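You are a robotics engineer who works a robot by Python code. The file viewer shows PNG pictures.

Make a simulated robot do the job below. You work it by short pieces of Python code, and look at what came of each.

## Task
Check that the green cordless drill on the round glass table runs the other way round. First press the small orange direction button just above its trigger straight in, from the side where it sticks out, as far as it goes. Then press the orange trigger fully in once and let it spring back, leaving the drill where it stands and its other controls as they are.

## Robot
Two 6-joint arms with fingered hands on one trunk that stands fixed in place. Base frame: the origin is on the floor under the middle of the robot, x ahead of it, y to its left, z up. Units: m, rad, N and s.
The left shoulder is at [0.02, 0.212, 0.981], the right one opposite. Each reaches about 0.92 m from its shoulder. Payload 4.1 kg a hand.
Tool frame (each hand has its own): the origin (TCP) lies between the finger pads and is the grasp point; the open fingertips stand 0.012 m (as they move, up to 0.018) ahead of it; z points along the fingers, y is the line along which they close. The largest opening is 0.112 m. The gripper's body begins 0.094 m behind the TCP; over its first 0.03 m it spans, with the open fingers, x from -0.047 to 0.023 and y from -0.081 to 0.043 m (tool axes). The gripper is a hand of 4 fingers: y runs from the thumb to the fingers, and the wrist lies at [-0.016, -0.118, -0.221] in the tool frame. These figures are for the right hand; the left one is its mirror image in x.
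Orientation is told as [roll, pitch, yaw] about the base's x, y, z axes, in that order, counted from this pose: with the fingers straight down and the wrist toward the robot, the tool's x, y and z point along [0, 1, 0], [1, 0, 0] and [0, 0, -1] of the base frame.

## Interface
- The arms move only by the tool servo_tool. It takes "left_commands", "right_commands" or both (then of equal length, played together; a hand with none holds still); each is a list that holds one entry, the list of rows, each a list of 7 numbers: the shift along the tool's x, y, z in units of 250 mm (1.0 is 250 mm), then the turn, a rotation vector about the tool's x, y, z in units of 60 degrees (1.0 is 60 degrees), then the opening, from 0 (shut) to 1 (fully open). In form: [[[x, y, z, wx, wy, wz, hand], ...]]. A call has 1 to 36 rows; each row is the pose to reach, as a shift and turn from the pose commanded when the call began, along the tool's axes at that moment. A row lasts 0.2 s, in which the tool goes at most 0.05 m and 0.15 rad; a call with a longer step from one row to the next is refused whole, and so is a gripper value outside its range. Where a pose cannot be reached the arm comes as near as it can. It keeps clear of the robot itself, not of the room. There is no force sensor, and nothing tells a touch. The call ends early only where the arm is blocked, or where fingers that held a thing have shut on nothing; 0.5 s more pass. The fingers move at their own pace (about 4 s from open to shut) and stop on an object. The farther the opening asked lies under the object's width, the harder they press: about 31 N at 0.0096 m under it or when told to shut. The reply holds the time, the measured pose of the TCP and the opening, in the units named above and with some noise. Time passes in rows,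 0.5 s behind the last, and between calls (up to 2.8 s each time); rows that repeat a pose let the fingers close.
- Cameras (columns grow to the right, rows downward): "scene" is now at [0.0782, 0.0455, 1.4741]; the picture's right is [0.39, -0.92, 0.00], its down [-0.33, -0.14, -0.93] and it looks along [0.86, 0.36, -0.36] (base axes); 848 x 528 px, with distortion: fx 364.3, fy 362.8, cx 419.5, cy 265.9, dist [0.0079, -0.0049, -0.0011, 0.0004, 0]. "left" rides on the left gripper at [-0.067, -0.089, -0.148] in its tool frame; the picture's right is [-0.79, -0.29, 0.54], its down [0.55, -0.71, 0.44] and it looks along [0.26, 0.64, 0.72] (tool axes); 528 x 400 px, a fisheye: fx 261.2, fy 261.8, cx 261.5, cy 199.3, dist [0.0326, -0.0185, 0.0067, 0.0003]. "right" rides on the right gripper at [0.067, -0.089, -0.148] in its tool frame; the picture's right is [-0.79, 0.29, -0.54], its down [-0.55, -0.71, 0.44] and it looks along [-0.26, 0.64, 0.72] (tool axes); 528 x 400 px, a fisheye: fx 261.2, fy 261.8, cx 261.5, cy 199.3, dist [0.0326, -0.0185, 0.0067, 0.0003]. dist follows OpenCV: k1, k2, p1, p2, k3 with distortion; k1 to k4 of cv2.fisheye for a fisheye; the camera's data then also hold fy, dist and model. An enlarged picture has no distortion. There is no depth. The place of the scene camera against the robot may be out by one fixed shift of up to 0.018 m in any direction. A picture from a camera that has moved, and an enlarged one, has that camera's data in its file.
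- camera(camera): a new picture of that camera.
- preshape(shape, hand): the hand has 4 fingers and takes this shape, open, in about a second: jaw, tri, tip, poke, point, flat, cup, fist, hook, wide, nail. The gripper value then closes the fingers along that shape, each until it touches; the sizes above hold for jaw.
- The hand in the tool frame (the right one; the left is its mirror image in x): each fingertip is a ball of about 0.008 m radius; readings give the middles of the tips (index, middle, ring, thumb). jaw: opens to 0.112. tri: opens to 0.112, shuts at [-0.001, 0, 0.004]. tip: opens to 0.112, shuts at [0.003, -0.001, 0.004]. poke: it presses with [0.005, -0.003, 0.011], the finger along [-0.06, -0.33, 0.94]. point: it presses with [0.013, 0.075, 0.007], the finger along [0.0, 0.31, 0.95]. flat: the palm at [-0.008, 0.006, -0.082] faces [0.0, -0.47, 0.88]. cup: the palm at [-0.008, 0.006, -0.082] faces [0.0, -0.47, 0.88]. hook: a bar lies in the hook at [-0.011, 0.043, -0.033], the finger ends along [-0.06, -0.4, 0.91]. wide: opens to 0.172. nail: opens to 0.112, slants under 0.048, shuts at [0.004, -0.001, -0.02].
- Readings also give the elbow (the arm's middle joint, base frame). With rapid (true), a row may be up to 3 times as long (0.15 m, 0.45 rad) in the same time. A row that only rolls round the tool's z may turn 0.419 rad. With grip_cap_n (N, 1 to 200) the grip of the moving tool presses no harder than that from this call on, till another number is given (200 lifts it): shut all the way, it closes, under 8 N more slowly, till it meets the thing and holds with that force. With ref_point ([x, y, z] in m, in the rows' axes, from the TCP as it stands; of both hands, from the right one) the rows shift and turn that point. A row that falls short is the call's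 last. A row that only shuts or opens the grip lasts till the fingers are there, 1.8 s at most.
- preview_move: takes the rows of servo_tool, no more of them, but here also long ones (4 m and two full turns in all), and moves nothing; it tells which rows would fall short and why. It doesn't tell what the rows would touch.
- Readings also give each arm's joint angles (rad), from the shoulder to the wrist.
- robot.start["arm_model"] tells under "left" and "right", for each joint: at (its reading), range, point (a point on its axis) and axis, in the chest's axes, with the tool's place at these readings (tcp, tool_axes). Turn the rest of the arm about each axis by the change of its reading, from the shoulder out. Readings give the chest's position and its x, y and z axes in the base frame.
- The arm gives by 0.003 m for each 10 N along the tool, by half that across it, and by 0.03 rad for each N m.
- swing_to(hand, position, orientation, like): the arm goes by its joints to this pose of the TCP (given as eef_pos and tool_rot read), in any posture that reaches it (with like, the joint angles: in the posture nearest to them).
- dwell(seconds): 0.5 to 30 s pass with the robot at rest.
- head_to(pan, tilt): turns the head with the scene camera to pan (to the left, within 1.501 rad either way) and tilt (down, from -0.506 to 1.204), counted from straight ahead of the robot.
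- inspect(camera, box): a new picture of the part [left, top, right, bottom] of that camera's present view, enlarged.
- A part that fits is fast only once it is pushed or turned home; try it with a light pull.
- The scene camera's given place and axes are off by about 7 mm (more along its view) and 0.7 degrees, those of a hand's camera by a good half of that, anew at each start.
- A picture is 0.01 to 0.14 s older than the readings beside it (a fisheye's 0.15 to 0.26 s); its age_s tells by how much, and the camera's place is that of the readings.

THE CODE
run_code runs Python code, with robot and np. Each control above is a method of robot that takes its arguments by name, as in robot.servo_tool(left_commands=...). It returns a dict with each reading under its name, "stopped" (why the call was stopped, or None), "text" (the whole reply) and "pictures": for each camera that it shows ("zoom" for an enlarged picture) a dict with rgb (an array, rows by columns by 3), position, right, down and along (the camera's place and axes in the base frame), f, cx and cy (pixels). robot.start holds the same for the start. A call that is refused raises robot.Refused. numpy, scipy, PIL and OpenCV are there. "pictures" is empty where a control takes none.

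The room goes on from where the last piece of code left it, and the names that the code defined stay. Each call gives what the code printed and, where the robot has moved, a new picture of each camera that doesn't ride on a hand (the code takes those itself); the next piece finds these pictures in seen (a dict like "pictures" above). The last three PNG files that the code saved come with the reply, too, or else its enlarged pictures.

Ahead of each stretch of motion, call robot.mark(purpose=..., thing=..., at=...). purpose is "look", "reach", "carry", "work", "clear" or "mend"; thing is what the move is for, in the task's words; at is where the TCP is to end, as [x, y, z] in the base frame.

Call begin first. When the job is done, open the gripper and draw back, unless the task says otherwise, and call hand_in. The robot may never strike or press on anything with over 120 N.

Request:
begin()

```text
The code runs in /workdir/runs/start0.
t: 0.0
left_eef_pos: [0.3618, 0.3859, 1.0927]
left_tool_rot: [0.001, 0.0, 0.394]
left_finger_gap: 0.1117
left_shape: jaw
left_fingertips: [[-0.0117, 0.0624, 0.004], [0.0107, 0.064, 0.0042], [0.0349, 0.0635, 0.0001], [-0.0007, -0.0637, 0.0027]]
left_joint angles: [-0.094, -0.284, 0.0, 2.157, -0.834, 0.82, 0.827]
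left_elbow: [-0.0482, 0.3429, 1.3245]
right_eef_pos: [0.57, -0.0007, 1.0011]
right_tool_rot: [0.001, 0.0, 0.396]
right_finger_gap: 0.1116
right_shape: jaw
right_fingertips: [[0.0112, 0.063, 0.0034], [-0.0107, 0.0641, 0.0046], [-0.0338, 0.0643, -0.0001], [-0.0007, -0.0641, 0.0019]]
right_joint angles: [-0.557, 0.571, 0.0, 1.695, -0.764, 0.513, 0.661]
right_elbow: [0.2153, -0.199, 1.2975]
chest position: [0.0003, 0.0008, 0.9812]
chest axes: [[1.0, 0.0, 0.0], [0.0, 1.0, 0.0], [0.0, 0.0, 1.0]]
head pan, tilt: [0.398, 0.368]
at 0 s; pictures: scene
```

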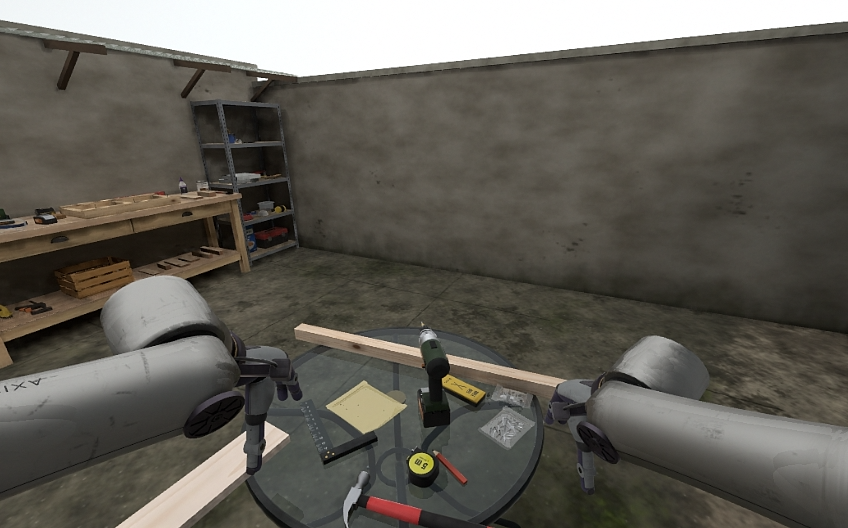

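```python
from PIL import Image
import json
print(robot.start.keys())
print(json.dumps(robot.start["arm_model"], default=lambda o: np.round(o,4).tolist()))
def save(p,name,scale=1):
    im=Image.fromarray(p['rgb'])
    if scale!=1: im=im.resize((int(im.width*scale),int(im.height*scale)),Image.LANCZOS)
    im.save(name)
r=robot.inspect(camera="scene",box=[370,310,500,440])
z0=r['pictures']['zoom']; print({k:v for k,v in z0.items() if k!='rgb'}, z0['rgb'].shape)
save(z0,'z0.png')
L0=robot.camera(camera="left")['pictures']['left']; R0=robot.camera(camera="right")['pictures']['right']
print({k:v for k,v in L0.items() if k!='rgb'})
save(L0,'L0.png',2);save(R0,'R0.png',2)
```

```text
dict_keys(['stopped', 'text', 't', 'left_eef_pos', 'left_tool_rot', 'left_finger_gap', 'left_shape', 'left_fingertips', 'left_joint angles', 'left_elbow', 'right_eef_pos', 'right_tool_rot', 'right_finger_gap', 'right_shape', 'right_fingertips', 'right_joint angles', 'right_elbow', 'chest position', 'chest axes', 'head pan, tilt', 'pictures', 'arm_model'])
{"left": {"at": [-0.09477, -0.28484, 0.0, 2.15653, -0.83392, 0.82048, 0.82659], "range": [[-2.25147, 2.25147], [-1.46608, 2.05949], [0.0, 0.0], [0.03491, 2.56563], [-2.86234, 2.86234], [-2.00713, 2.00713], [-3.00197, 3.00197]], "point": [[0.02, 0.1566, -0.1514], [0.02, 0.2119, 0.0], [-0.0112, 0.2515, 0.0997], [-0.0494, 0.3441, 0.3429], [0.0467, 0.3383, 0.3536], [0.2459, 0.356, 0.3341], [0.2847, 0.3721, 0.2781]], "axis": [[0.0, 0.3429, 0.9394], [0.0947, 0.9352, -0.3414], [0.0, 0.0, 0.0], [0.0947, 0.9352, -0.3414], [-0.9508, 0.1865, 0.2473], [0.282, 0.8515, 0.4421], [-0.5546, -0.2313, 0.7993]], "slides": [false, false, false, false, false, false, false], "tcp": [0.3611, 0.3861, 0.1126], "tool_axes": [[-0.3848, 0.923, 0.0001], [0.923, 0.3848, -0.0011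], [-0.0011, -0.0003, -1.0]]}, "right": {"at": [-0.55606, 0.57037, 0.0, 1.69524, -0.76445, 0.51348, 0.66131], "range": [[-2.25147, 2.25147], [-1.46608, 2.05949], [0.0, 0.0], [0.03491, 2.56563], [-2.86234, 2.86234], [-2.00713, 2.00713], [-3.00197, 3.00197]], "point": [[0.02, -0.1566, -0.1514], [0.02, -0.2119, 0.0], [0.0712, -0.2143, 0.0992], [0.2167, -0.1978, 0.3178], [0.295, -0.1419, 0.3067], [0.467, -0.0609, 0.2415], [0.5059, -0.0447, 0.1856]], "axis": [[0.0, 0.3429, -0.9394], [-0.5279, 0.7978, 0.2912], [0.0, 0.0, 0.0], [-0.5279, 0.7978, 0.2912], [0.6524, 0.6004, -0.4624], [-0.7574, 0.5384, -0.3694], [0.555, 0.2326, -0.7987]], "slides": [false, false, false, false, false, false, false], "tcp": [0.5696, 0.0, 0.0201], "tool_axes": [[-0.3864, 0.9224, 0.0002], [0.9224, 0.3864, -0.0001], [-0.0001, 0.0001, -1.0]]}}
{'position': array([0.0782, 0.0455, 1.4741]), 'right': array([ 0.3872, -0.922 ,  0.    ]), 'down': array([-0.3324, -0.1396, -0.9328]), 'along': array([ 0.86  ,  0.3612, -0.3605]), 'f': 1470.1, 'cx': 361.3, 'cy': -178.9, 'age_s': 0.044} (527, 848, 3)
{'position': array([0.3058, 0.289 , 1.2422]), 'right': array([ 0.0401, -0.8421, -0.5378]), 'down': array([-0.8691,  0.2362, -0.4347]), 'along': array([ 0.4931,  0.4848, -0.7224]), 'f': 261.2, 'cx': 261.5, 'cy': 199.3, 'fy': 261.8, 'dist': array([ 0.0326, -0.0185,  0.0067,  0.0003]), 'model': 'fisheye', 'age_s': 0.206}
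at 0 s; pictures: z0.png, L0.png, R0.png
```

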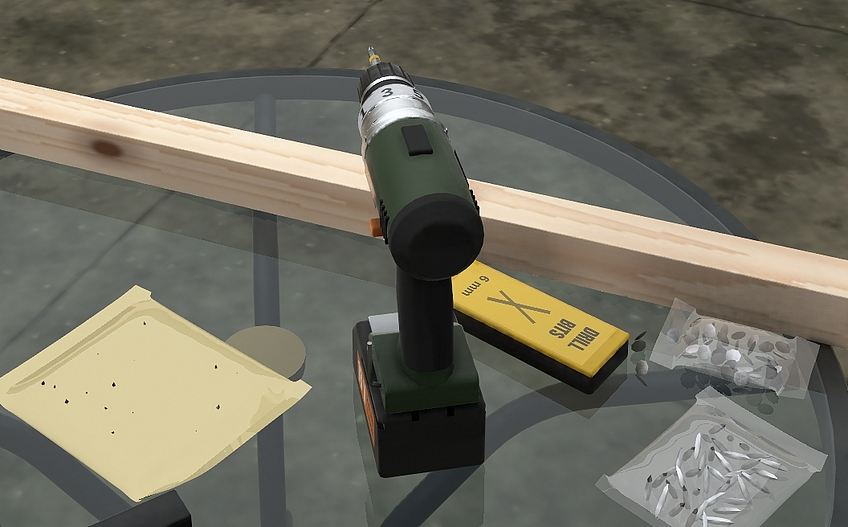

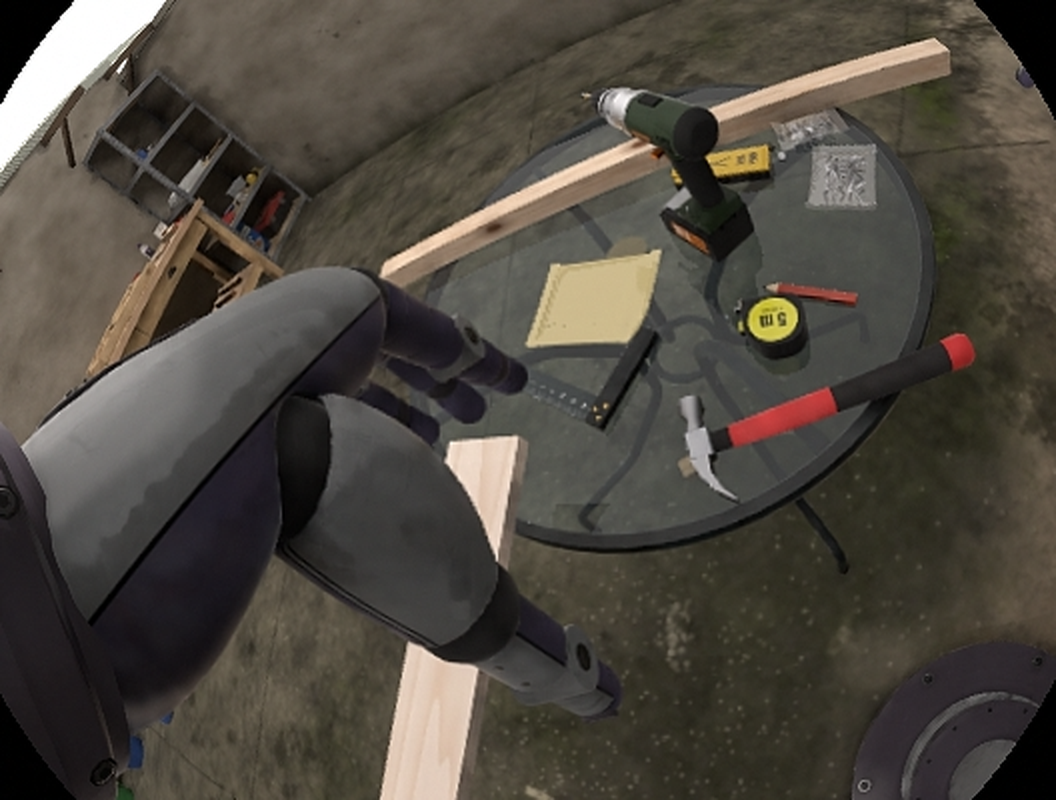

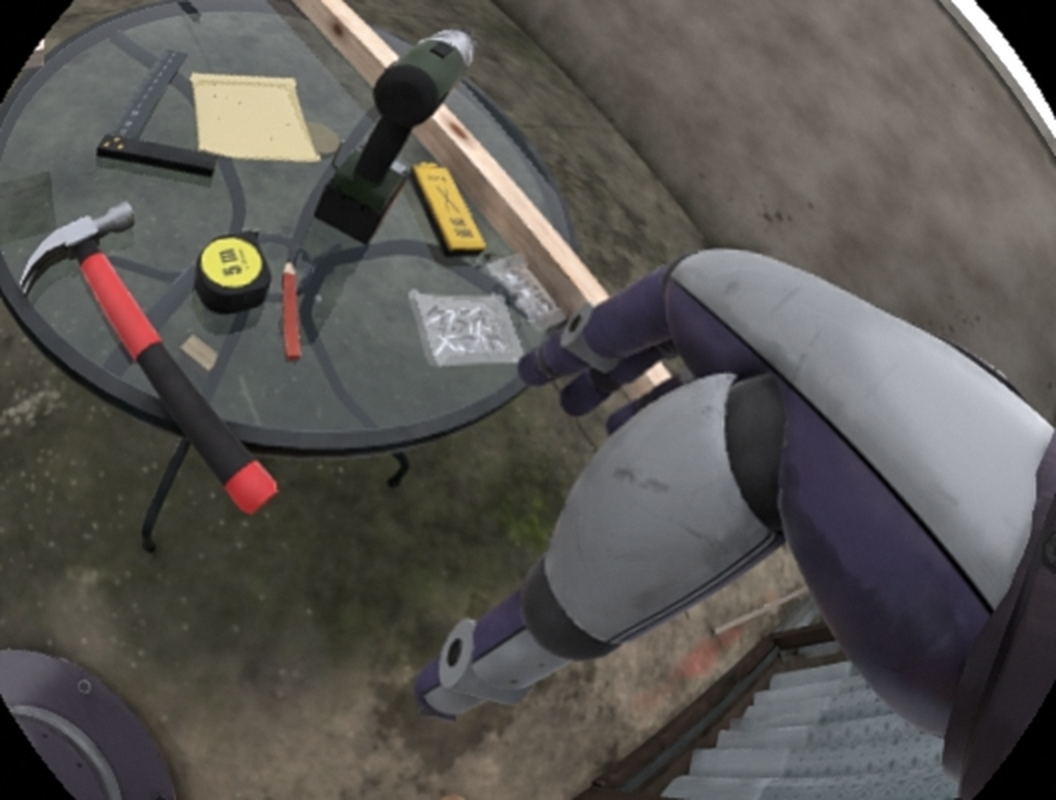

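```python
zs=robot.inspect(camera="scene",box=[400,315,470,435])['pictures']['zoom']
zl=robot.inspect(camera="left",box=[280,30,390,140])['pictures']['zoom']
zr=robot.inspect(camera="right",box=[140,10,255,125])['pictures']['zoom']
for p in (zs,zl,zr): print({k:v for k,v in p.items() if k!='rgb'}, p['rgb'].shape)
def savg(p,name,g=0.6,scale=1):
    a=(np.clip(p['rgb']/255.,0,1)**g*255).astype(np.uint8)
    save({'rgb':a},name,scale)
savg(zs,'zs.png',scale=2);savg(zl,'zl.png',scale=2);savg(zr,'zr.png',scale=2)
```

```text
{'position': array([0.0782, 0.0455, 1.4741]), 'right': array([ 0.3872, -0.922 ,  0.    ]), 'down': array([-0.3324, -0.1396, -0.9328]), 'along': array([ 0.86  ,  0.3612, -0.3605]), 'f': 1592.2, 'cx': 356.3, 'cy': -215.6, 'age_s': 0.044} (527, 848, 3)
{'position': array([0.3058, 0.289 , 1.2422]), 'right': array([ 0.0401, -0.8421, -0.5378]), 'down': array([-0.8691,  0.2362, -0.4347]), 'along': array([ 0.4931,  0.4848, -0.7224]), 'f': 895.3, 'cx': -47.8, 'cy': 734.2, 'age_s': 0.206} (528, 528, 3)
{'position': array([0.4619, 0.0263, 1.147 ]), 'right': array([ 0.5714, -0.6198,  0.5379]), 'down': array([-0.4416, -0.7847, -0.435 ]), 'along': array([ 0.6918,  0.011 , -0.7221]), 'f': 801.8, 'cx': 518.8, 'cy': 761.1, 'age_s': 0.174} (528, 528, 3)
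at 0 s; pictures: zs.png, zl.png, zr.png
```

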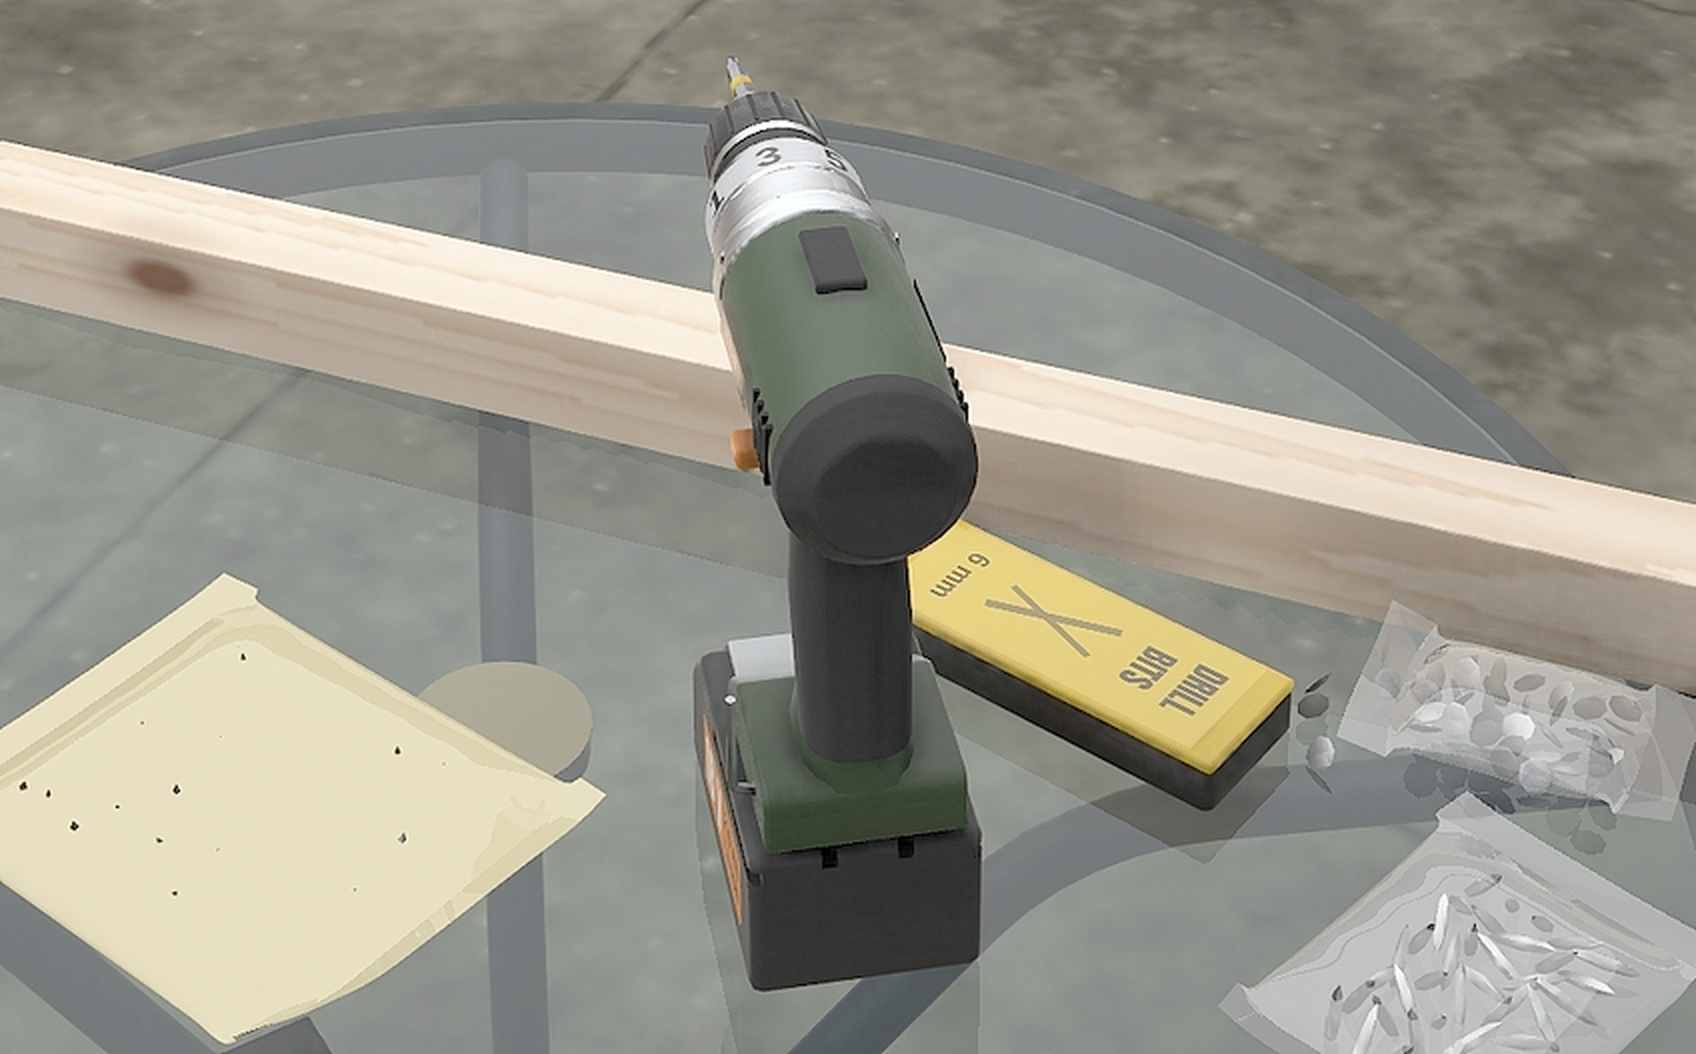

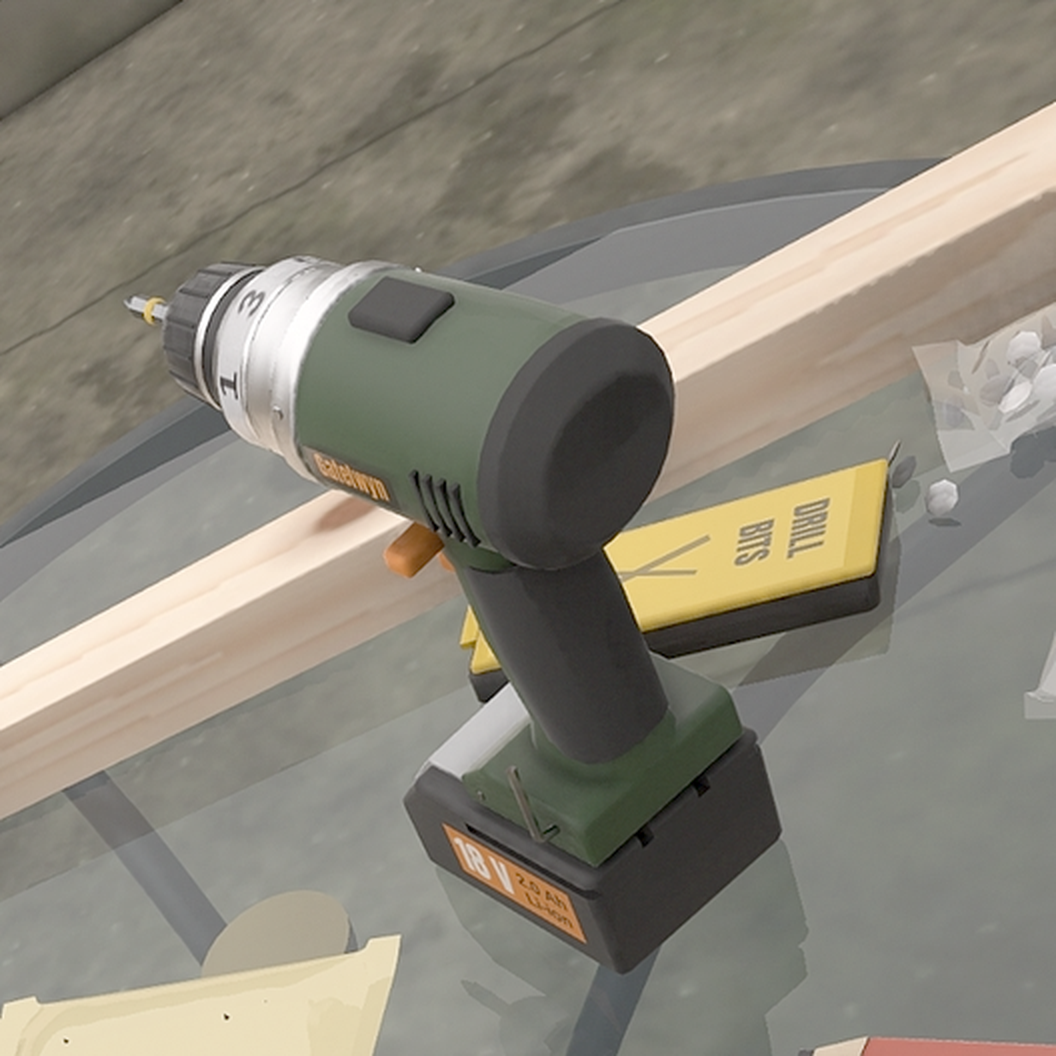

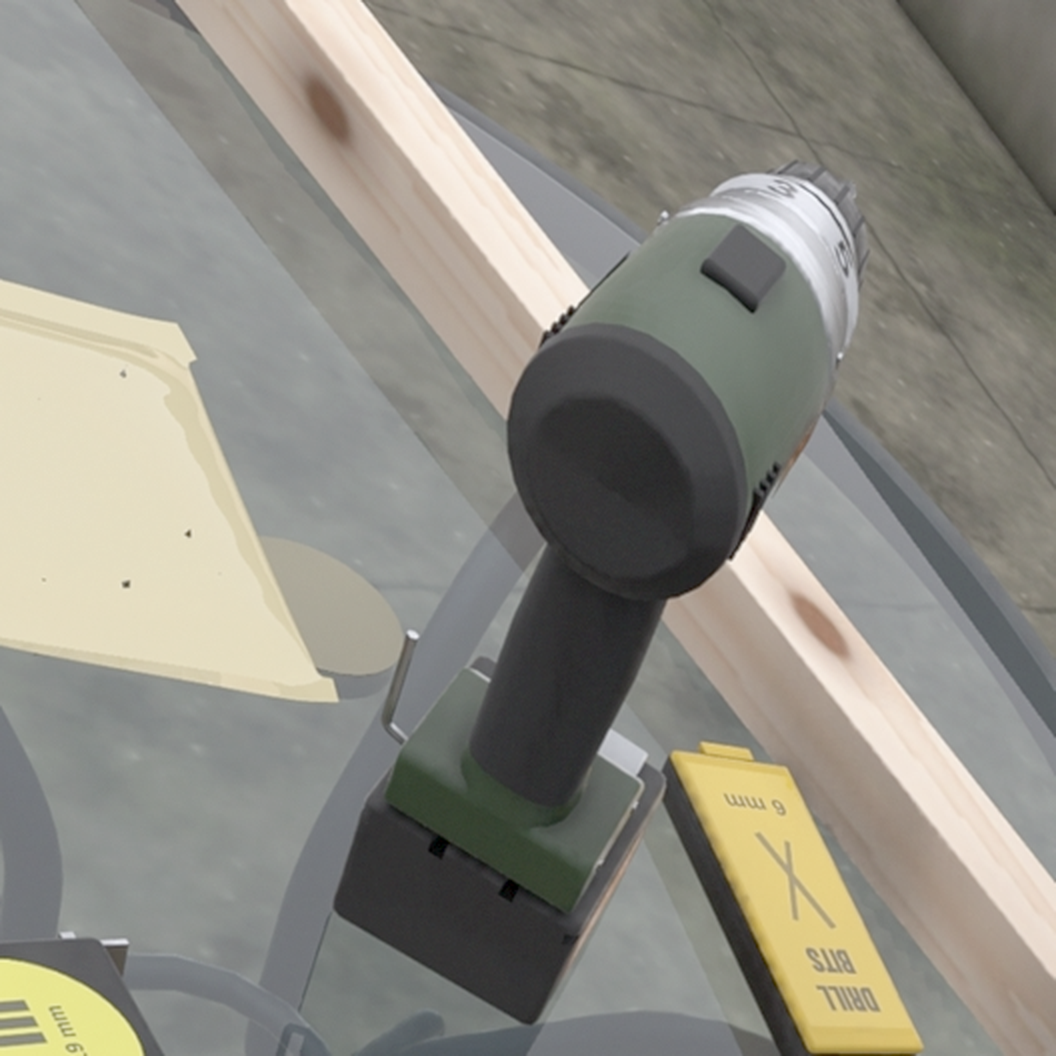

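```python
from scipy.spatial.transform import Rotation as Rot
from scipy.optimize import least_squares
np.set_printoptions(precision=4,suppress=True,linewidth=160)
def camR(p):
    M=np.array([p['right'],p['down'],p['along']]).T
    u,s,vt=np.linalg.svd(M); return u@vt
def proj(p,X,c=np.zeros(6),s=2):
    R=camR(p); pos=p['position']+R@c[:3]; R=R@Rot.from_rotvec(c[3:]).as_matrix()
    q=(np.asarray(X)-pos)@R
    return (np.stack([p['f']*q[...,0]/q[...,2]+p['cx'],p['f']*q[...,1]/q[...,2]+p['cy']],-1)+0.5)*s-0.5
def ray(p,uv,c=np.zeros(6),s=2):
    R=camR(p); pos=p['position']+R@c[:3]; R=R@Rot.from_rotvec(c[3:]).as_matrix()
    u,v=(np.array(uv)+0.5)/s-0.5
    d=R@np.array([(u-p['cx'])/p['f'],(v-p['cy'])/p['f'],1]); return pos,d/np.linalg.norm(d)
def tri(rays):
    A=np.zeros((3,3));b=np.zeros(3)
    for o,d in rays:
        M=np.eye(3)-np.outer(d,d);A+=M;b+=M@o
    X=np.linalg.solve(A,b); return X,[np.linalg.norm(np.cross(X-o,d)) for o,d in rays]
views={'zs':(zs,0),'zl':(zl,1),'zr':(zr,2)}
obs={
'bRL':{'zs':(757,990),'zl':(622,973),'zr':(337,912)},
'bRR':{'zs':(979,958),'zl':(781,835),'zr':(532,1024)},
'nL':{'zs':(830,857),'zl':(645,836),'zr':(438,847)},
'nR':{'zs':(906,847),'zl':(702,786),'zr':(508,890)},
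'fRL':{'zs':(768,852),'zl':(597,866),'zr':(386,803)},
'fRR':{'zs':(967,826),'zl':(745,735),'zr':(570,911)},
'sRL':{'zs':(817,291),'zl':(415,342),'zr':(702,270)},
'sRR':{'zs':(867,287),'zl':(455,302),'zr':(755,310)},
'sFL':{'zs':(799,231),'zl':(349,318),'zr':(738,224)},
'sFR':{'zs':(846,227),'zl':(385,277),'zr':(786,264)},
'tip':{'zs':(731,59),'zl':(126,302)},
'ring':{'zs':(741,84),'zl':(154,310)},
'cap':{'zs':(880,490),'zl':(610,455),'zr':(615,485)},
'btn':{'zs':(735,450),'zl':(398,565)},
'e1':{'zs':(243,657),'zr':(123,373)},
'e2':{'zs':(397,750),'zr':(188,533),'zl':(227,1017)},
'e3':{'zs':(403,838),'zr':(126,584)},
'knot':{'zs':(160,276),'zr':(325,108)},
'three':{'zs':(768,156),'zl':(250,302),'zr':(785,188)},
'clip':{'zs':(730,700),'zl':(513,768),'zr':(412,634)},
'X':{'zs':(1050,619),'zl':(655,571),'zr':(790,876)},
}
def BA(obs,views,sig=2.0):
    names=[n for n in obs if len(obs[n])>=2]
    X0=np.array([tri([ray(views[v][0],uv) for v,uv in obs[n].items()])[0] for n in names])
    pr=np.array([[.009,.009,.011,.009,.009,.009],[.003,.003,.004,.005,.005,.005],[.003,.003,.004,.005,.005,.005]])
    def res(x):
        C=x[:18].reshape(3,6);X=x[18:].reshape(-1,3);o=[(C/pr).ravel()]
        for i,n in enumerate(names):
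            for v,uv in obs[n].items():
                o.append((proj(views[v][0],X[i],C[views[v][1]])-uv)/sig)
        return np.concatenate(o)
    s=least_squares(res,np.r_[np.zeros(18),X0.ravel()],loss='soft_l1',f_scale=2)
    C=s.x[:18].reshape(3,6);X=s.x[18:].reshape(-1,3)
    cov=np.linalg.inv(s.jac.T@s.jac); sd=np.sqrt(np.diag(cov))[18:].reshape(-1,3)
    for i,n in enumerate(names):
        print(n,X0[i],X[i],sd[i],[np.round(proj(views[v][0],X[i],C[views[v][1]])-uv,0).tolist() for v,uv in obs[n].items()])
    print(C)
    return C,dict(zip(names,X))
C,P=BA(obs,views)
for a,b in (('bRL','bRR'),('nL','nR'),('fRL','fRR')):
    d=P[a]-P[b];print(np.linalg.norm(d),np.degrees(np.arctan2(d[1],d[0]))-90)
d=P['tip']-P['cap'];print(d,np.degrees(np.arctan2(d[1],d[0])))
```

```text
bRL [0.7911 0.3377 0.7115] [0.7891 0.3389 0.7167] [0.008  0.0046 0.0092] [[-0.0, -1.0], [1.0, 2.0], [0.0, 0.0]]
bRR [0.829  0.278  0.7112] [0.825  0.279  0.7183] [0.0086 0.004  0.0093] [[-2.0, -0.0], [1.0, -0.0], [0.0, 1.0]]
nL [0.8004 0.317  0.7622] [0.7986 0.3182 0.7669] [0.0079 0.0042 0.0082] [[-1.0, 0.0], [1.0, 1.0], [1.0, -0.0]]
nR [0.8133 0.2969 0.7618] [0.8108 0.298  0.7671] [0.0081 0.004  0.0082] [[-1.0, 0.0], [0.0, 0.0], [1.0, -0.0]]
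fRL [0.7912 0.3332 0.7661] [0.79   0.3345 0.7703] [0.0077 0.0044 0.0081] [[1.0, 1.0], [-0.0, 1.0], [1.0, -2.0]]
fRR [0.8242 0.2809 0.7665] [0.8213 0.2819 0.7719] [0.0083 0.0039 0.0082] [[-1.0, -0.0], [-0.0, -1.0], [-1.0, 1.0]]
sRL [0.833  0.3329 0.94  ] [0.8349 0.335  0.9414] [0.0079 0.0041 0.0054] [[0.0, 1.0], [-1.0, -0.0], [0.0, -0.0]]
sRR [0.8413 0.3205 0.9399] [0.843  0.3225 0.9414] [0.0081 0.004  0.0054] [[-1.0, -1.0], [0.0, -1.0], [-1.0, 1.0]]
sFL [0.8582 0.3488 0.9422] [0.8608 0.3512 0.9433] [0.0085 0.0044 0.0055] [[-1.0, 1.0], [-1.0, -1.0], [-0.0, 1.0]]
sFR [0.8666 0.3368 0.942 ] [0.869  0.339  0.9433] [0.0086 0.0042 0.0055] [[-1.0, -1.0], [1.0, 1.0], [1.0, -0.0]]
tip [1.0188 0.437  0.8967] [1.0088 0.4353 0.9099] [0.013  0.0062 0.0071] [[-0.0, -1.0], [1.0, 1.0]]
ring [1.0046 0.4269 0.8959] [0.9927 0.4247 0.9102] [0.0124 0.006  0.007 ] [[-0.0, -0.0], [0.0, 0.0]]
cap [0.7866 0.2952 0.9116] [0.7869 0.2964 0.9139] [0.0071 0.0036 0.0056] [[5.0, 2.0], [-2.0, -0.0], [-1.0, -1.0]]
btn [0.8572 0.3658 0.8554] [0.8305 0.3606 0.8819] [0.0086 0.0045 0.0066] [[-0.0, -0.0], [0.0, 0.0]]
e1 [0.8268 0.5302 0.7498] [0.8501 0.5575 0.731 ] [0.0098 0.0083 0.0098] [[0.0, -1.0], [-1.0, 1.0]]
e2 [0.8241 0.4801 0.7309] [0.827  0.484  0.7318] [0.009  0.0068 0.0094] [[1.0, 0.0], [-1.0, 1.0], [-1.0, -1.0]]
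e3 [0.7731 0.4419 0.7488] [0.792  0.4634 0.7316] [0.0084 0.0065 0.0093] [[0.0, -1.0], [-0.0, 0.0]]
knot [0.9925 0.6633 0.7648] [1.0313 0.7038 0.742 ] [0.0146 0.012  0.0109] [[-0.0, 1.0], [1.0, -0.0]]
three [0.9065 0.3784 0.9356] [0.9105 0.3814 0.9363] [0.0095 0.0049 0.0058] [[-1.0, -1.0], [1.0, 0.0], [-0.0, 0.0]]
clip [0.7933 0.3459 0.8181] [0.7933 0.3476 0.8209] [0.0076 0.0044 0.0072] [[1.0, -0.0], [0.0, 1.0], [0.0, -0.0]]
X [0.9597 0.2944 0.7378] [0.9561 0.2956 0.7437] [0.0115 0.0044 0.0095] [[2.0, 2.0], [-2.0, -2.0], [-1.0, -1.0]]
[[ 0.0035  0.0023 -0.0033  0.0136 -0.0053  0.0162]
 [-0.0005 -0.0009 -0.0011  0.0021  0.0028  0.0011]
 [-0.0011  0.0001  0.0008 -0.0023 -0.0005 -0.0059]]
0.06986726788816904 30.878481038942525
0.023608713508254723 31.119899993216222
0.06123598556791221 30.75103277209685
[ 0.222   0.1389 -0.004 ] 32.0393682134882
at 0 s; pictures: none, as the robot has not moved
```

```python
import cv2
S0=robot.start['pictures']['scene']
def rayraw(p,uv,c=np.zeros(6)):
    R=camR(p); pos=p['position']+R@c[:3]; R=R@Rot.from_rotvec(c[3:]).as_matrix()
    K=np.array([[p['f'],0,p['cx']],[0,p.get('fy',p['f']),p['cy']],[0,0,1.]])
    pt=np.array([[uv]],float)
    if p.get('model')=='fisheye': n=cv2.fisheye.undistortPoints(pt,K,np.array(p['dist'],float))[0,0]
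    else: n=cv2.undistortPoints(pt,K,np.array(p['dist'],float))[0,0]
    d=R@np.r_[n,1];return pos,d/np.linalg.norm(d)
for a,b in (((266,421),(225,220.5)),((289,434),(260,218)),((294,328),(192,138))):
    print(tri([rayraw(S0,a,C[0]),rayraw(L0,b,C[1])]))
AM=robot.start['arm_model']; CH=np.array([0,0,0.981])
def fk(side,q,full=False):
    m=AM[side]; R=np.eye(3);t=np.zeros(3);pts=[]
    for i in range(7):
        a=np.array(m['axis'][i]);p=np.array(m['point'][i])
        pts.append(R@p+t+CH)
        if np.linalg.norm(a)<.5: continue
        Ri=Rot.from_rotvec(a/np.linalg.norm(a)*(q[i]-m['at'][i])).as_matrix()
        t=R@(p-Ri@p)+t;R=R@Ri
    T=np.array(m['tool_axes']).T;u,s,vt=np.linalg.svd(T);T=u@vt
    o=(R@np.array(m['tcp'])+t+CH,R@T)
    return o+(np.array(pts),) if full else o
def ik(side,pos,R,q0):
    idx=[0,1,3,4,5,6];rg=np.array(AM[side]['range'])[idx]
    def f(x):
        q=np.zeros(7);q[idx]=x;p,Rq=fk(side,q)
        return np.r_[(p-pos),0.25*Rot.from_matrix(Rq@R.T).as_rotvec()]
    s=least_squares(f,np.clip(np.array(q0)[idx],rg[:,0]+1e-4,rg[:,1]-1e-4),bounds=(rg[:,0],rg[:,1]))
    q=np.zeros(7);q[idx]=s.x;return q,np.linalg.norm(s.fun)
R00=np.array([[0,1,0],[1,0,0],[0,0,-1.]]).T
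def rpy2R(r): return Rot.from_euler('xyz',r).as_matrix()@R00
def R2rpy(R): return Rot.from_matrix(R@R00.T).as_euler('xyz')
print(rpy2R(robot.start['left_tool_rot']).T, fk('left',robot.start['left_joint angles']))
yaw=np.radians(31.5);U=np.array([np.cos(yaw),np.sin(yaw),0]);V=np.array([-np.sin(yaw),np.cos(yaw),0]);Z=np.array([0,0,1.])
O=np.array([0.807,0.309,0.717])
def D(u,v,z): return O+u*U+v*V+z*Z
def toD(X): return np.array([U,V,Z])@(np.asarray(X)-O)
for n in P: print(n,toD(P[n]))
def Rside(a,tilt=0,roll=0):
    R=np.array([-Z,U,-V]).T
    R=Rot.from_rotvec(Z*np.radians(a)).as_matrix()@R
    R=Rot.from_rotvec(V*np.radians(roll)).as_matrix()@R   # raises the rear
    R=Rot.from_rotvec(U*np.radians(tilt)).as_matrix()@R   # raises the left
    return R
q0=robot.start['left_joint angles']
for a in (0,10,20,30):
  for tgt in (D(.047,.12,.16),D(.047,.03,.16),D(.045,0,.135)):
    q,e=ik('left',tgt,Rside(a),q0);print(a,toD(tgt),q,round(e,4),fk('left',q,True)[2][[3,5]].ravel())
zl2=robot.inspect(camera="left",box=[305,55,355,105])['pictures']['zoom'];savg(zl2,'zl2.png',scale=2);print(zl2['f'])
zw=robot.inspect(camera="scene",box=[100,300,580,528])['pictures']['zoom'];savg(zw,'zw.png',g=.8,scale=2)
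```

```text
(array([0.5441, 0.6355, 0.8546]), [np.float64(0.004900644175747834), np.float64(0.004900644175747923)])
(array([0.5202, 0.5386, 0.8715]), [np.float64(0.0004302382572146906), np.float64(0.00043023825721448587)])
(array([1.0766, 1.0227, 0.7257]), [np.float64(0.005274097525305857), np.float64(0.0052740975253060055)])
[[-0.3839  0.9234  0.001 ]
 [ 0.9234  0.3839  0.    ]
 [-0.0004  0.0009 -1.    ]] (array([0.3612, 0.3861, 1.0931]), array([[-0.3851,  0.9229, -0.002 ],
       [ 0.9229,  0.3851, -0.0005],
       [ 0.0003, -0.0021, -1.    ]]))
bRL [ 0.0004  0.0349 -0.0003]
bRR [-0.0003 -0.035   0.0013]
nL [-0.0024  0.0122  0.0499]
nR [-0.0025 -0.0114  0.0501]
fRL [-0.0012  0.0307  0.0533]
fRR [-0.002  -0.0305  0.0549]
sRL [0.0374 0.0075 0.2244]
sRR [ 0.0377 -0.0073  0.2244]
sFL [0.0679 0.0078 0.2263]
sFR [ 0.0685 -0.0068  0.2263]
tip [0.2381 0.0022 0.1929]
ring [0.2187 0.0016 0.1932]
cap [-0.0238 -0.0002  0.1969]
btn [0.047  0.0317 0.1649]
e1 [0.1665 0.1893 0.014 ]
e2 [0.1085 0.1388 0.0148]
e3 [0.0678 0.1395 0.0146]
knot [0.3975 0.2194 0.025 ]
three [0.1261 0.0076 0.2193]
clip [0.0085 0.0401 0.1039]
X [ 0.1201 -0.0894  0.0267]
0 [0.047 0.12  0.16 ] [ 0.5742  1.3128  0.      0.7699 -1.3463 -0.9525  2.2725] 0.0 [0.33   0.4207 0.9684 0.568  0.5629 0.8606]
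0 [0.047 0.03  0.16 ] [ 0.4377  1.3952  0.      0.6692 -1.2697 -0.8323  2.2553] 0.0 [0.3577 0.3704 0.9543 0.615  0.4862 0.8606]
0 [ 0.045 -0.     0.135] [ 0.4115  1.5556  0.      0.4188 -1.3328 -0.7819  2.3649] 0.0016 [0.3616 0.3414 0.9011 0.6273 0.4583 0.8362]
10 [0.047 0.12  0.16 ] [ 0.5048  1.1648  0.      1.128  -0.9506 -0.9008  1.8863] 0.0 [0.3319 0.4127 1.0287 0.5492 0.5234 0.8605]
10 [0.047 0.03  0.16 ] [ 0.3581  1.2427  0.      1.0274 -0.808  -0.8007  1.8152] 0.0 [0.361  0.3611 1.0176 0.5962 0.4467 0.8605]
10 [ 0.045 -0.     0.135] [ 0.3239  1.3337  0.      0.9289 -0.773  -0.7768  1.7967] 0.0 [0.3711 0.3405 0.9895 0.6102 0.42   0.8355]
20 [0.047 0.12  0.16 ] [ 0.4299  1.1047  0.      1.2826 -0.5951 -0.8997  1.615 ] 0.0 [0.3371 0.3947 1.0578 0.5376 0.4812 0.8605]
20 [0.047 0.03  0.16 ] [ 0.281   1.1923  0.      1.1497 -0.4288 -0.8091  1.5238] 0.0 [0.3652 0.3411 1.0443 0.5846 0.4045 0.8605]
20 [ 0.045 -0.     0.135] [ 0.2472  1.2821  0.      1.0528 -0.3864 -0.7929  1.4966] 0.0 [0.376  0.3207 1.017  0.5986 0.3779 0.8355]
30 [0.047 0.12  0.16 ] [ 0.3528  1.0836  0.      1.346  -0.2674 -0.928   1.3982] 0.0 [0.3446 0.3729 1.0736 0.5334 0.4377 0.8605]
30 [0.047 0.03  0.16 ] [ 0.2069  1.1818  0.      1.1781 -0.0903 -0.8419  1.2881] 0.0 [0.3706 0.3179 1.0568 0.5805 0.3609 0.8605]
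30 [ 0.045 -0.     0.135] [ 0.1747  1.2742  0.      1.0735 -0.0478 -0.8281  1.2586] 0.0 [0.381  0.2971 1.0287 0.5944 0.3343 0.8355]
1969.7
at 0 s; pictures: zl2.png, zw.png
```

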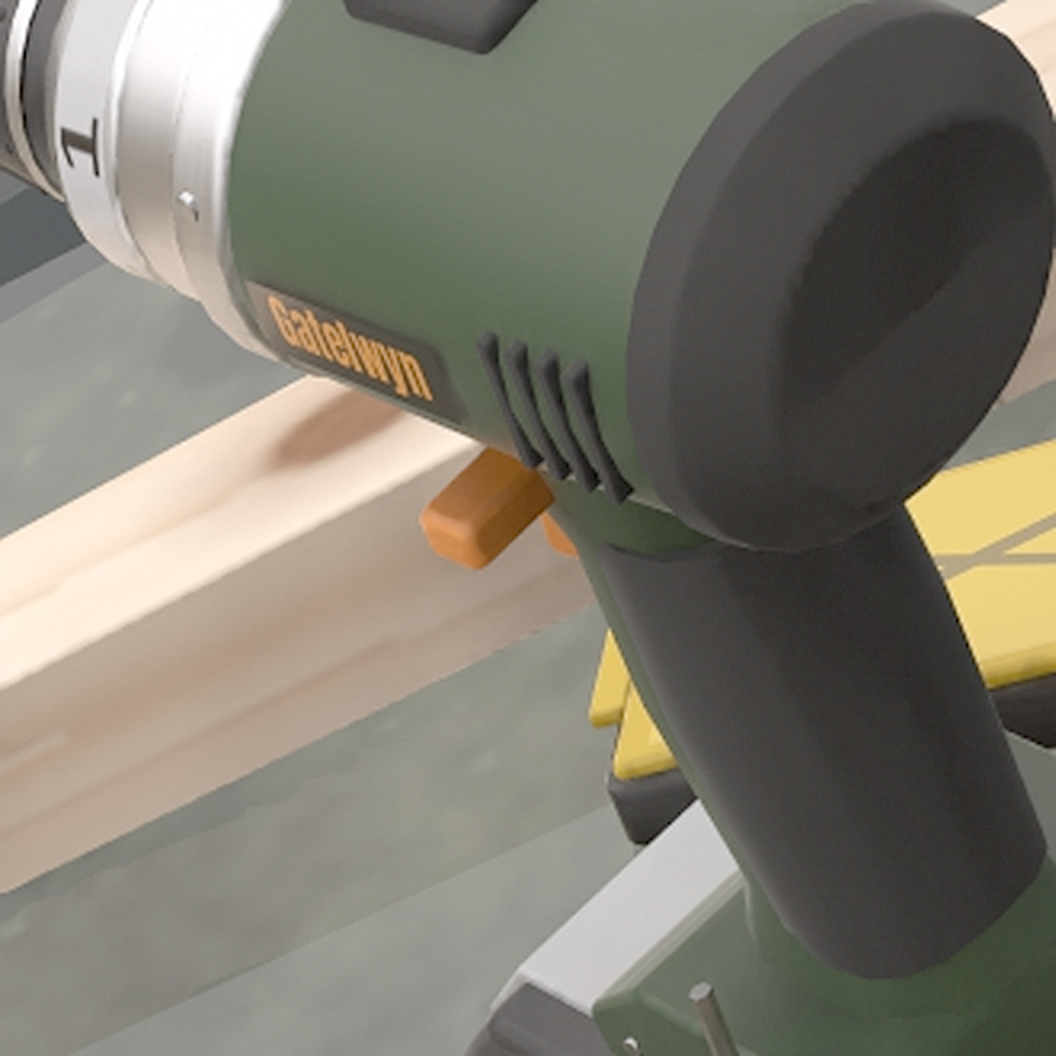

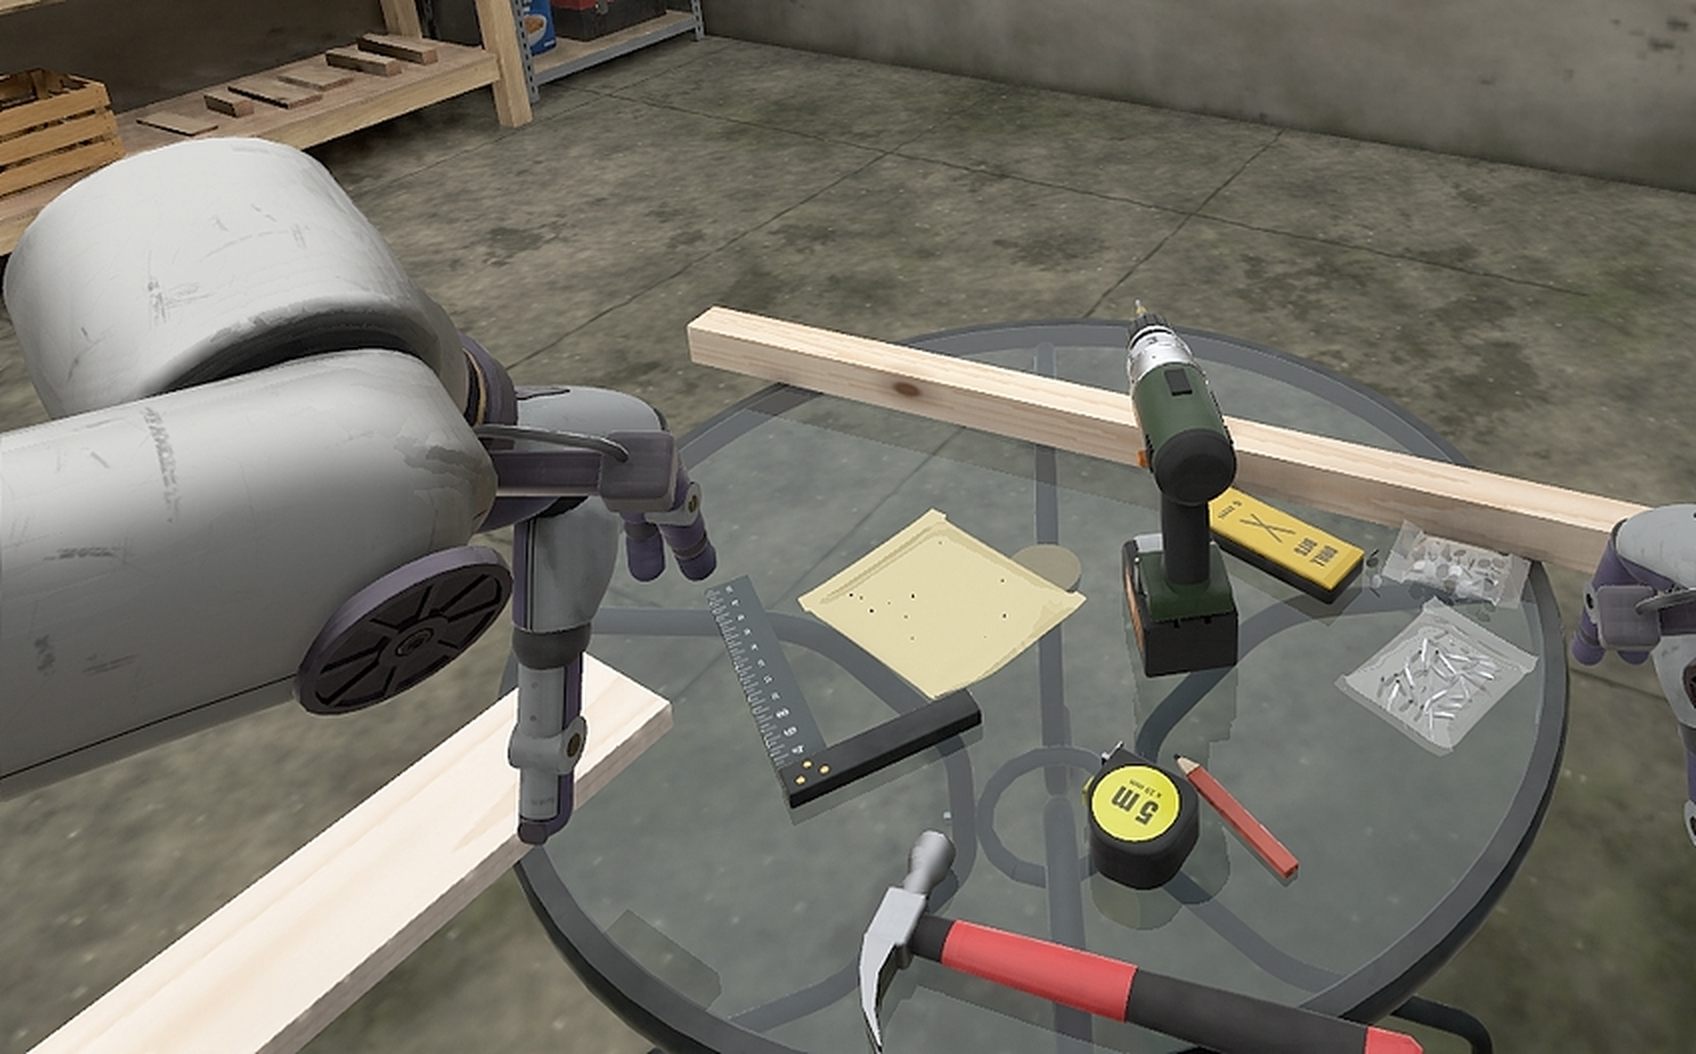

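```python
zp=robot.inspect(camera="left",box=[170,190,340,399])['pictures']['zoom'];savg(zp,'zp.png',g=1.2,scale=2)
zq=robot.inspect(camera="right",box=[0,0,110,130])['pictures']['zoom'];savg(zq,'zq.png',g=.8,scale=2)
za=robot.inspect(camera="scene",box=[520,310,848,528])['pictures']['zoom'];savg(za,'za.png',g=.8,scale=2)
```

```text
at 0 s; pictures: zp.png, zq.png, za.png
```

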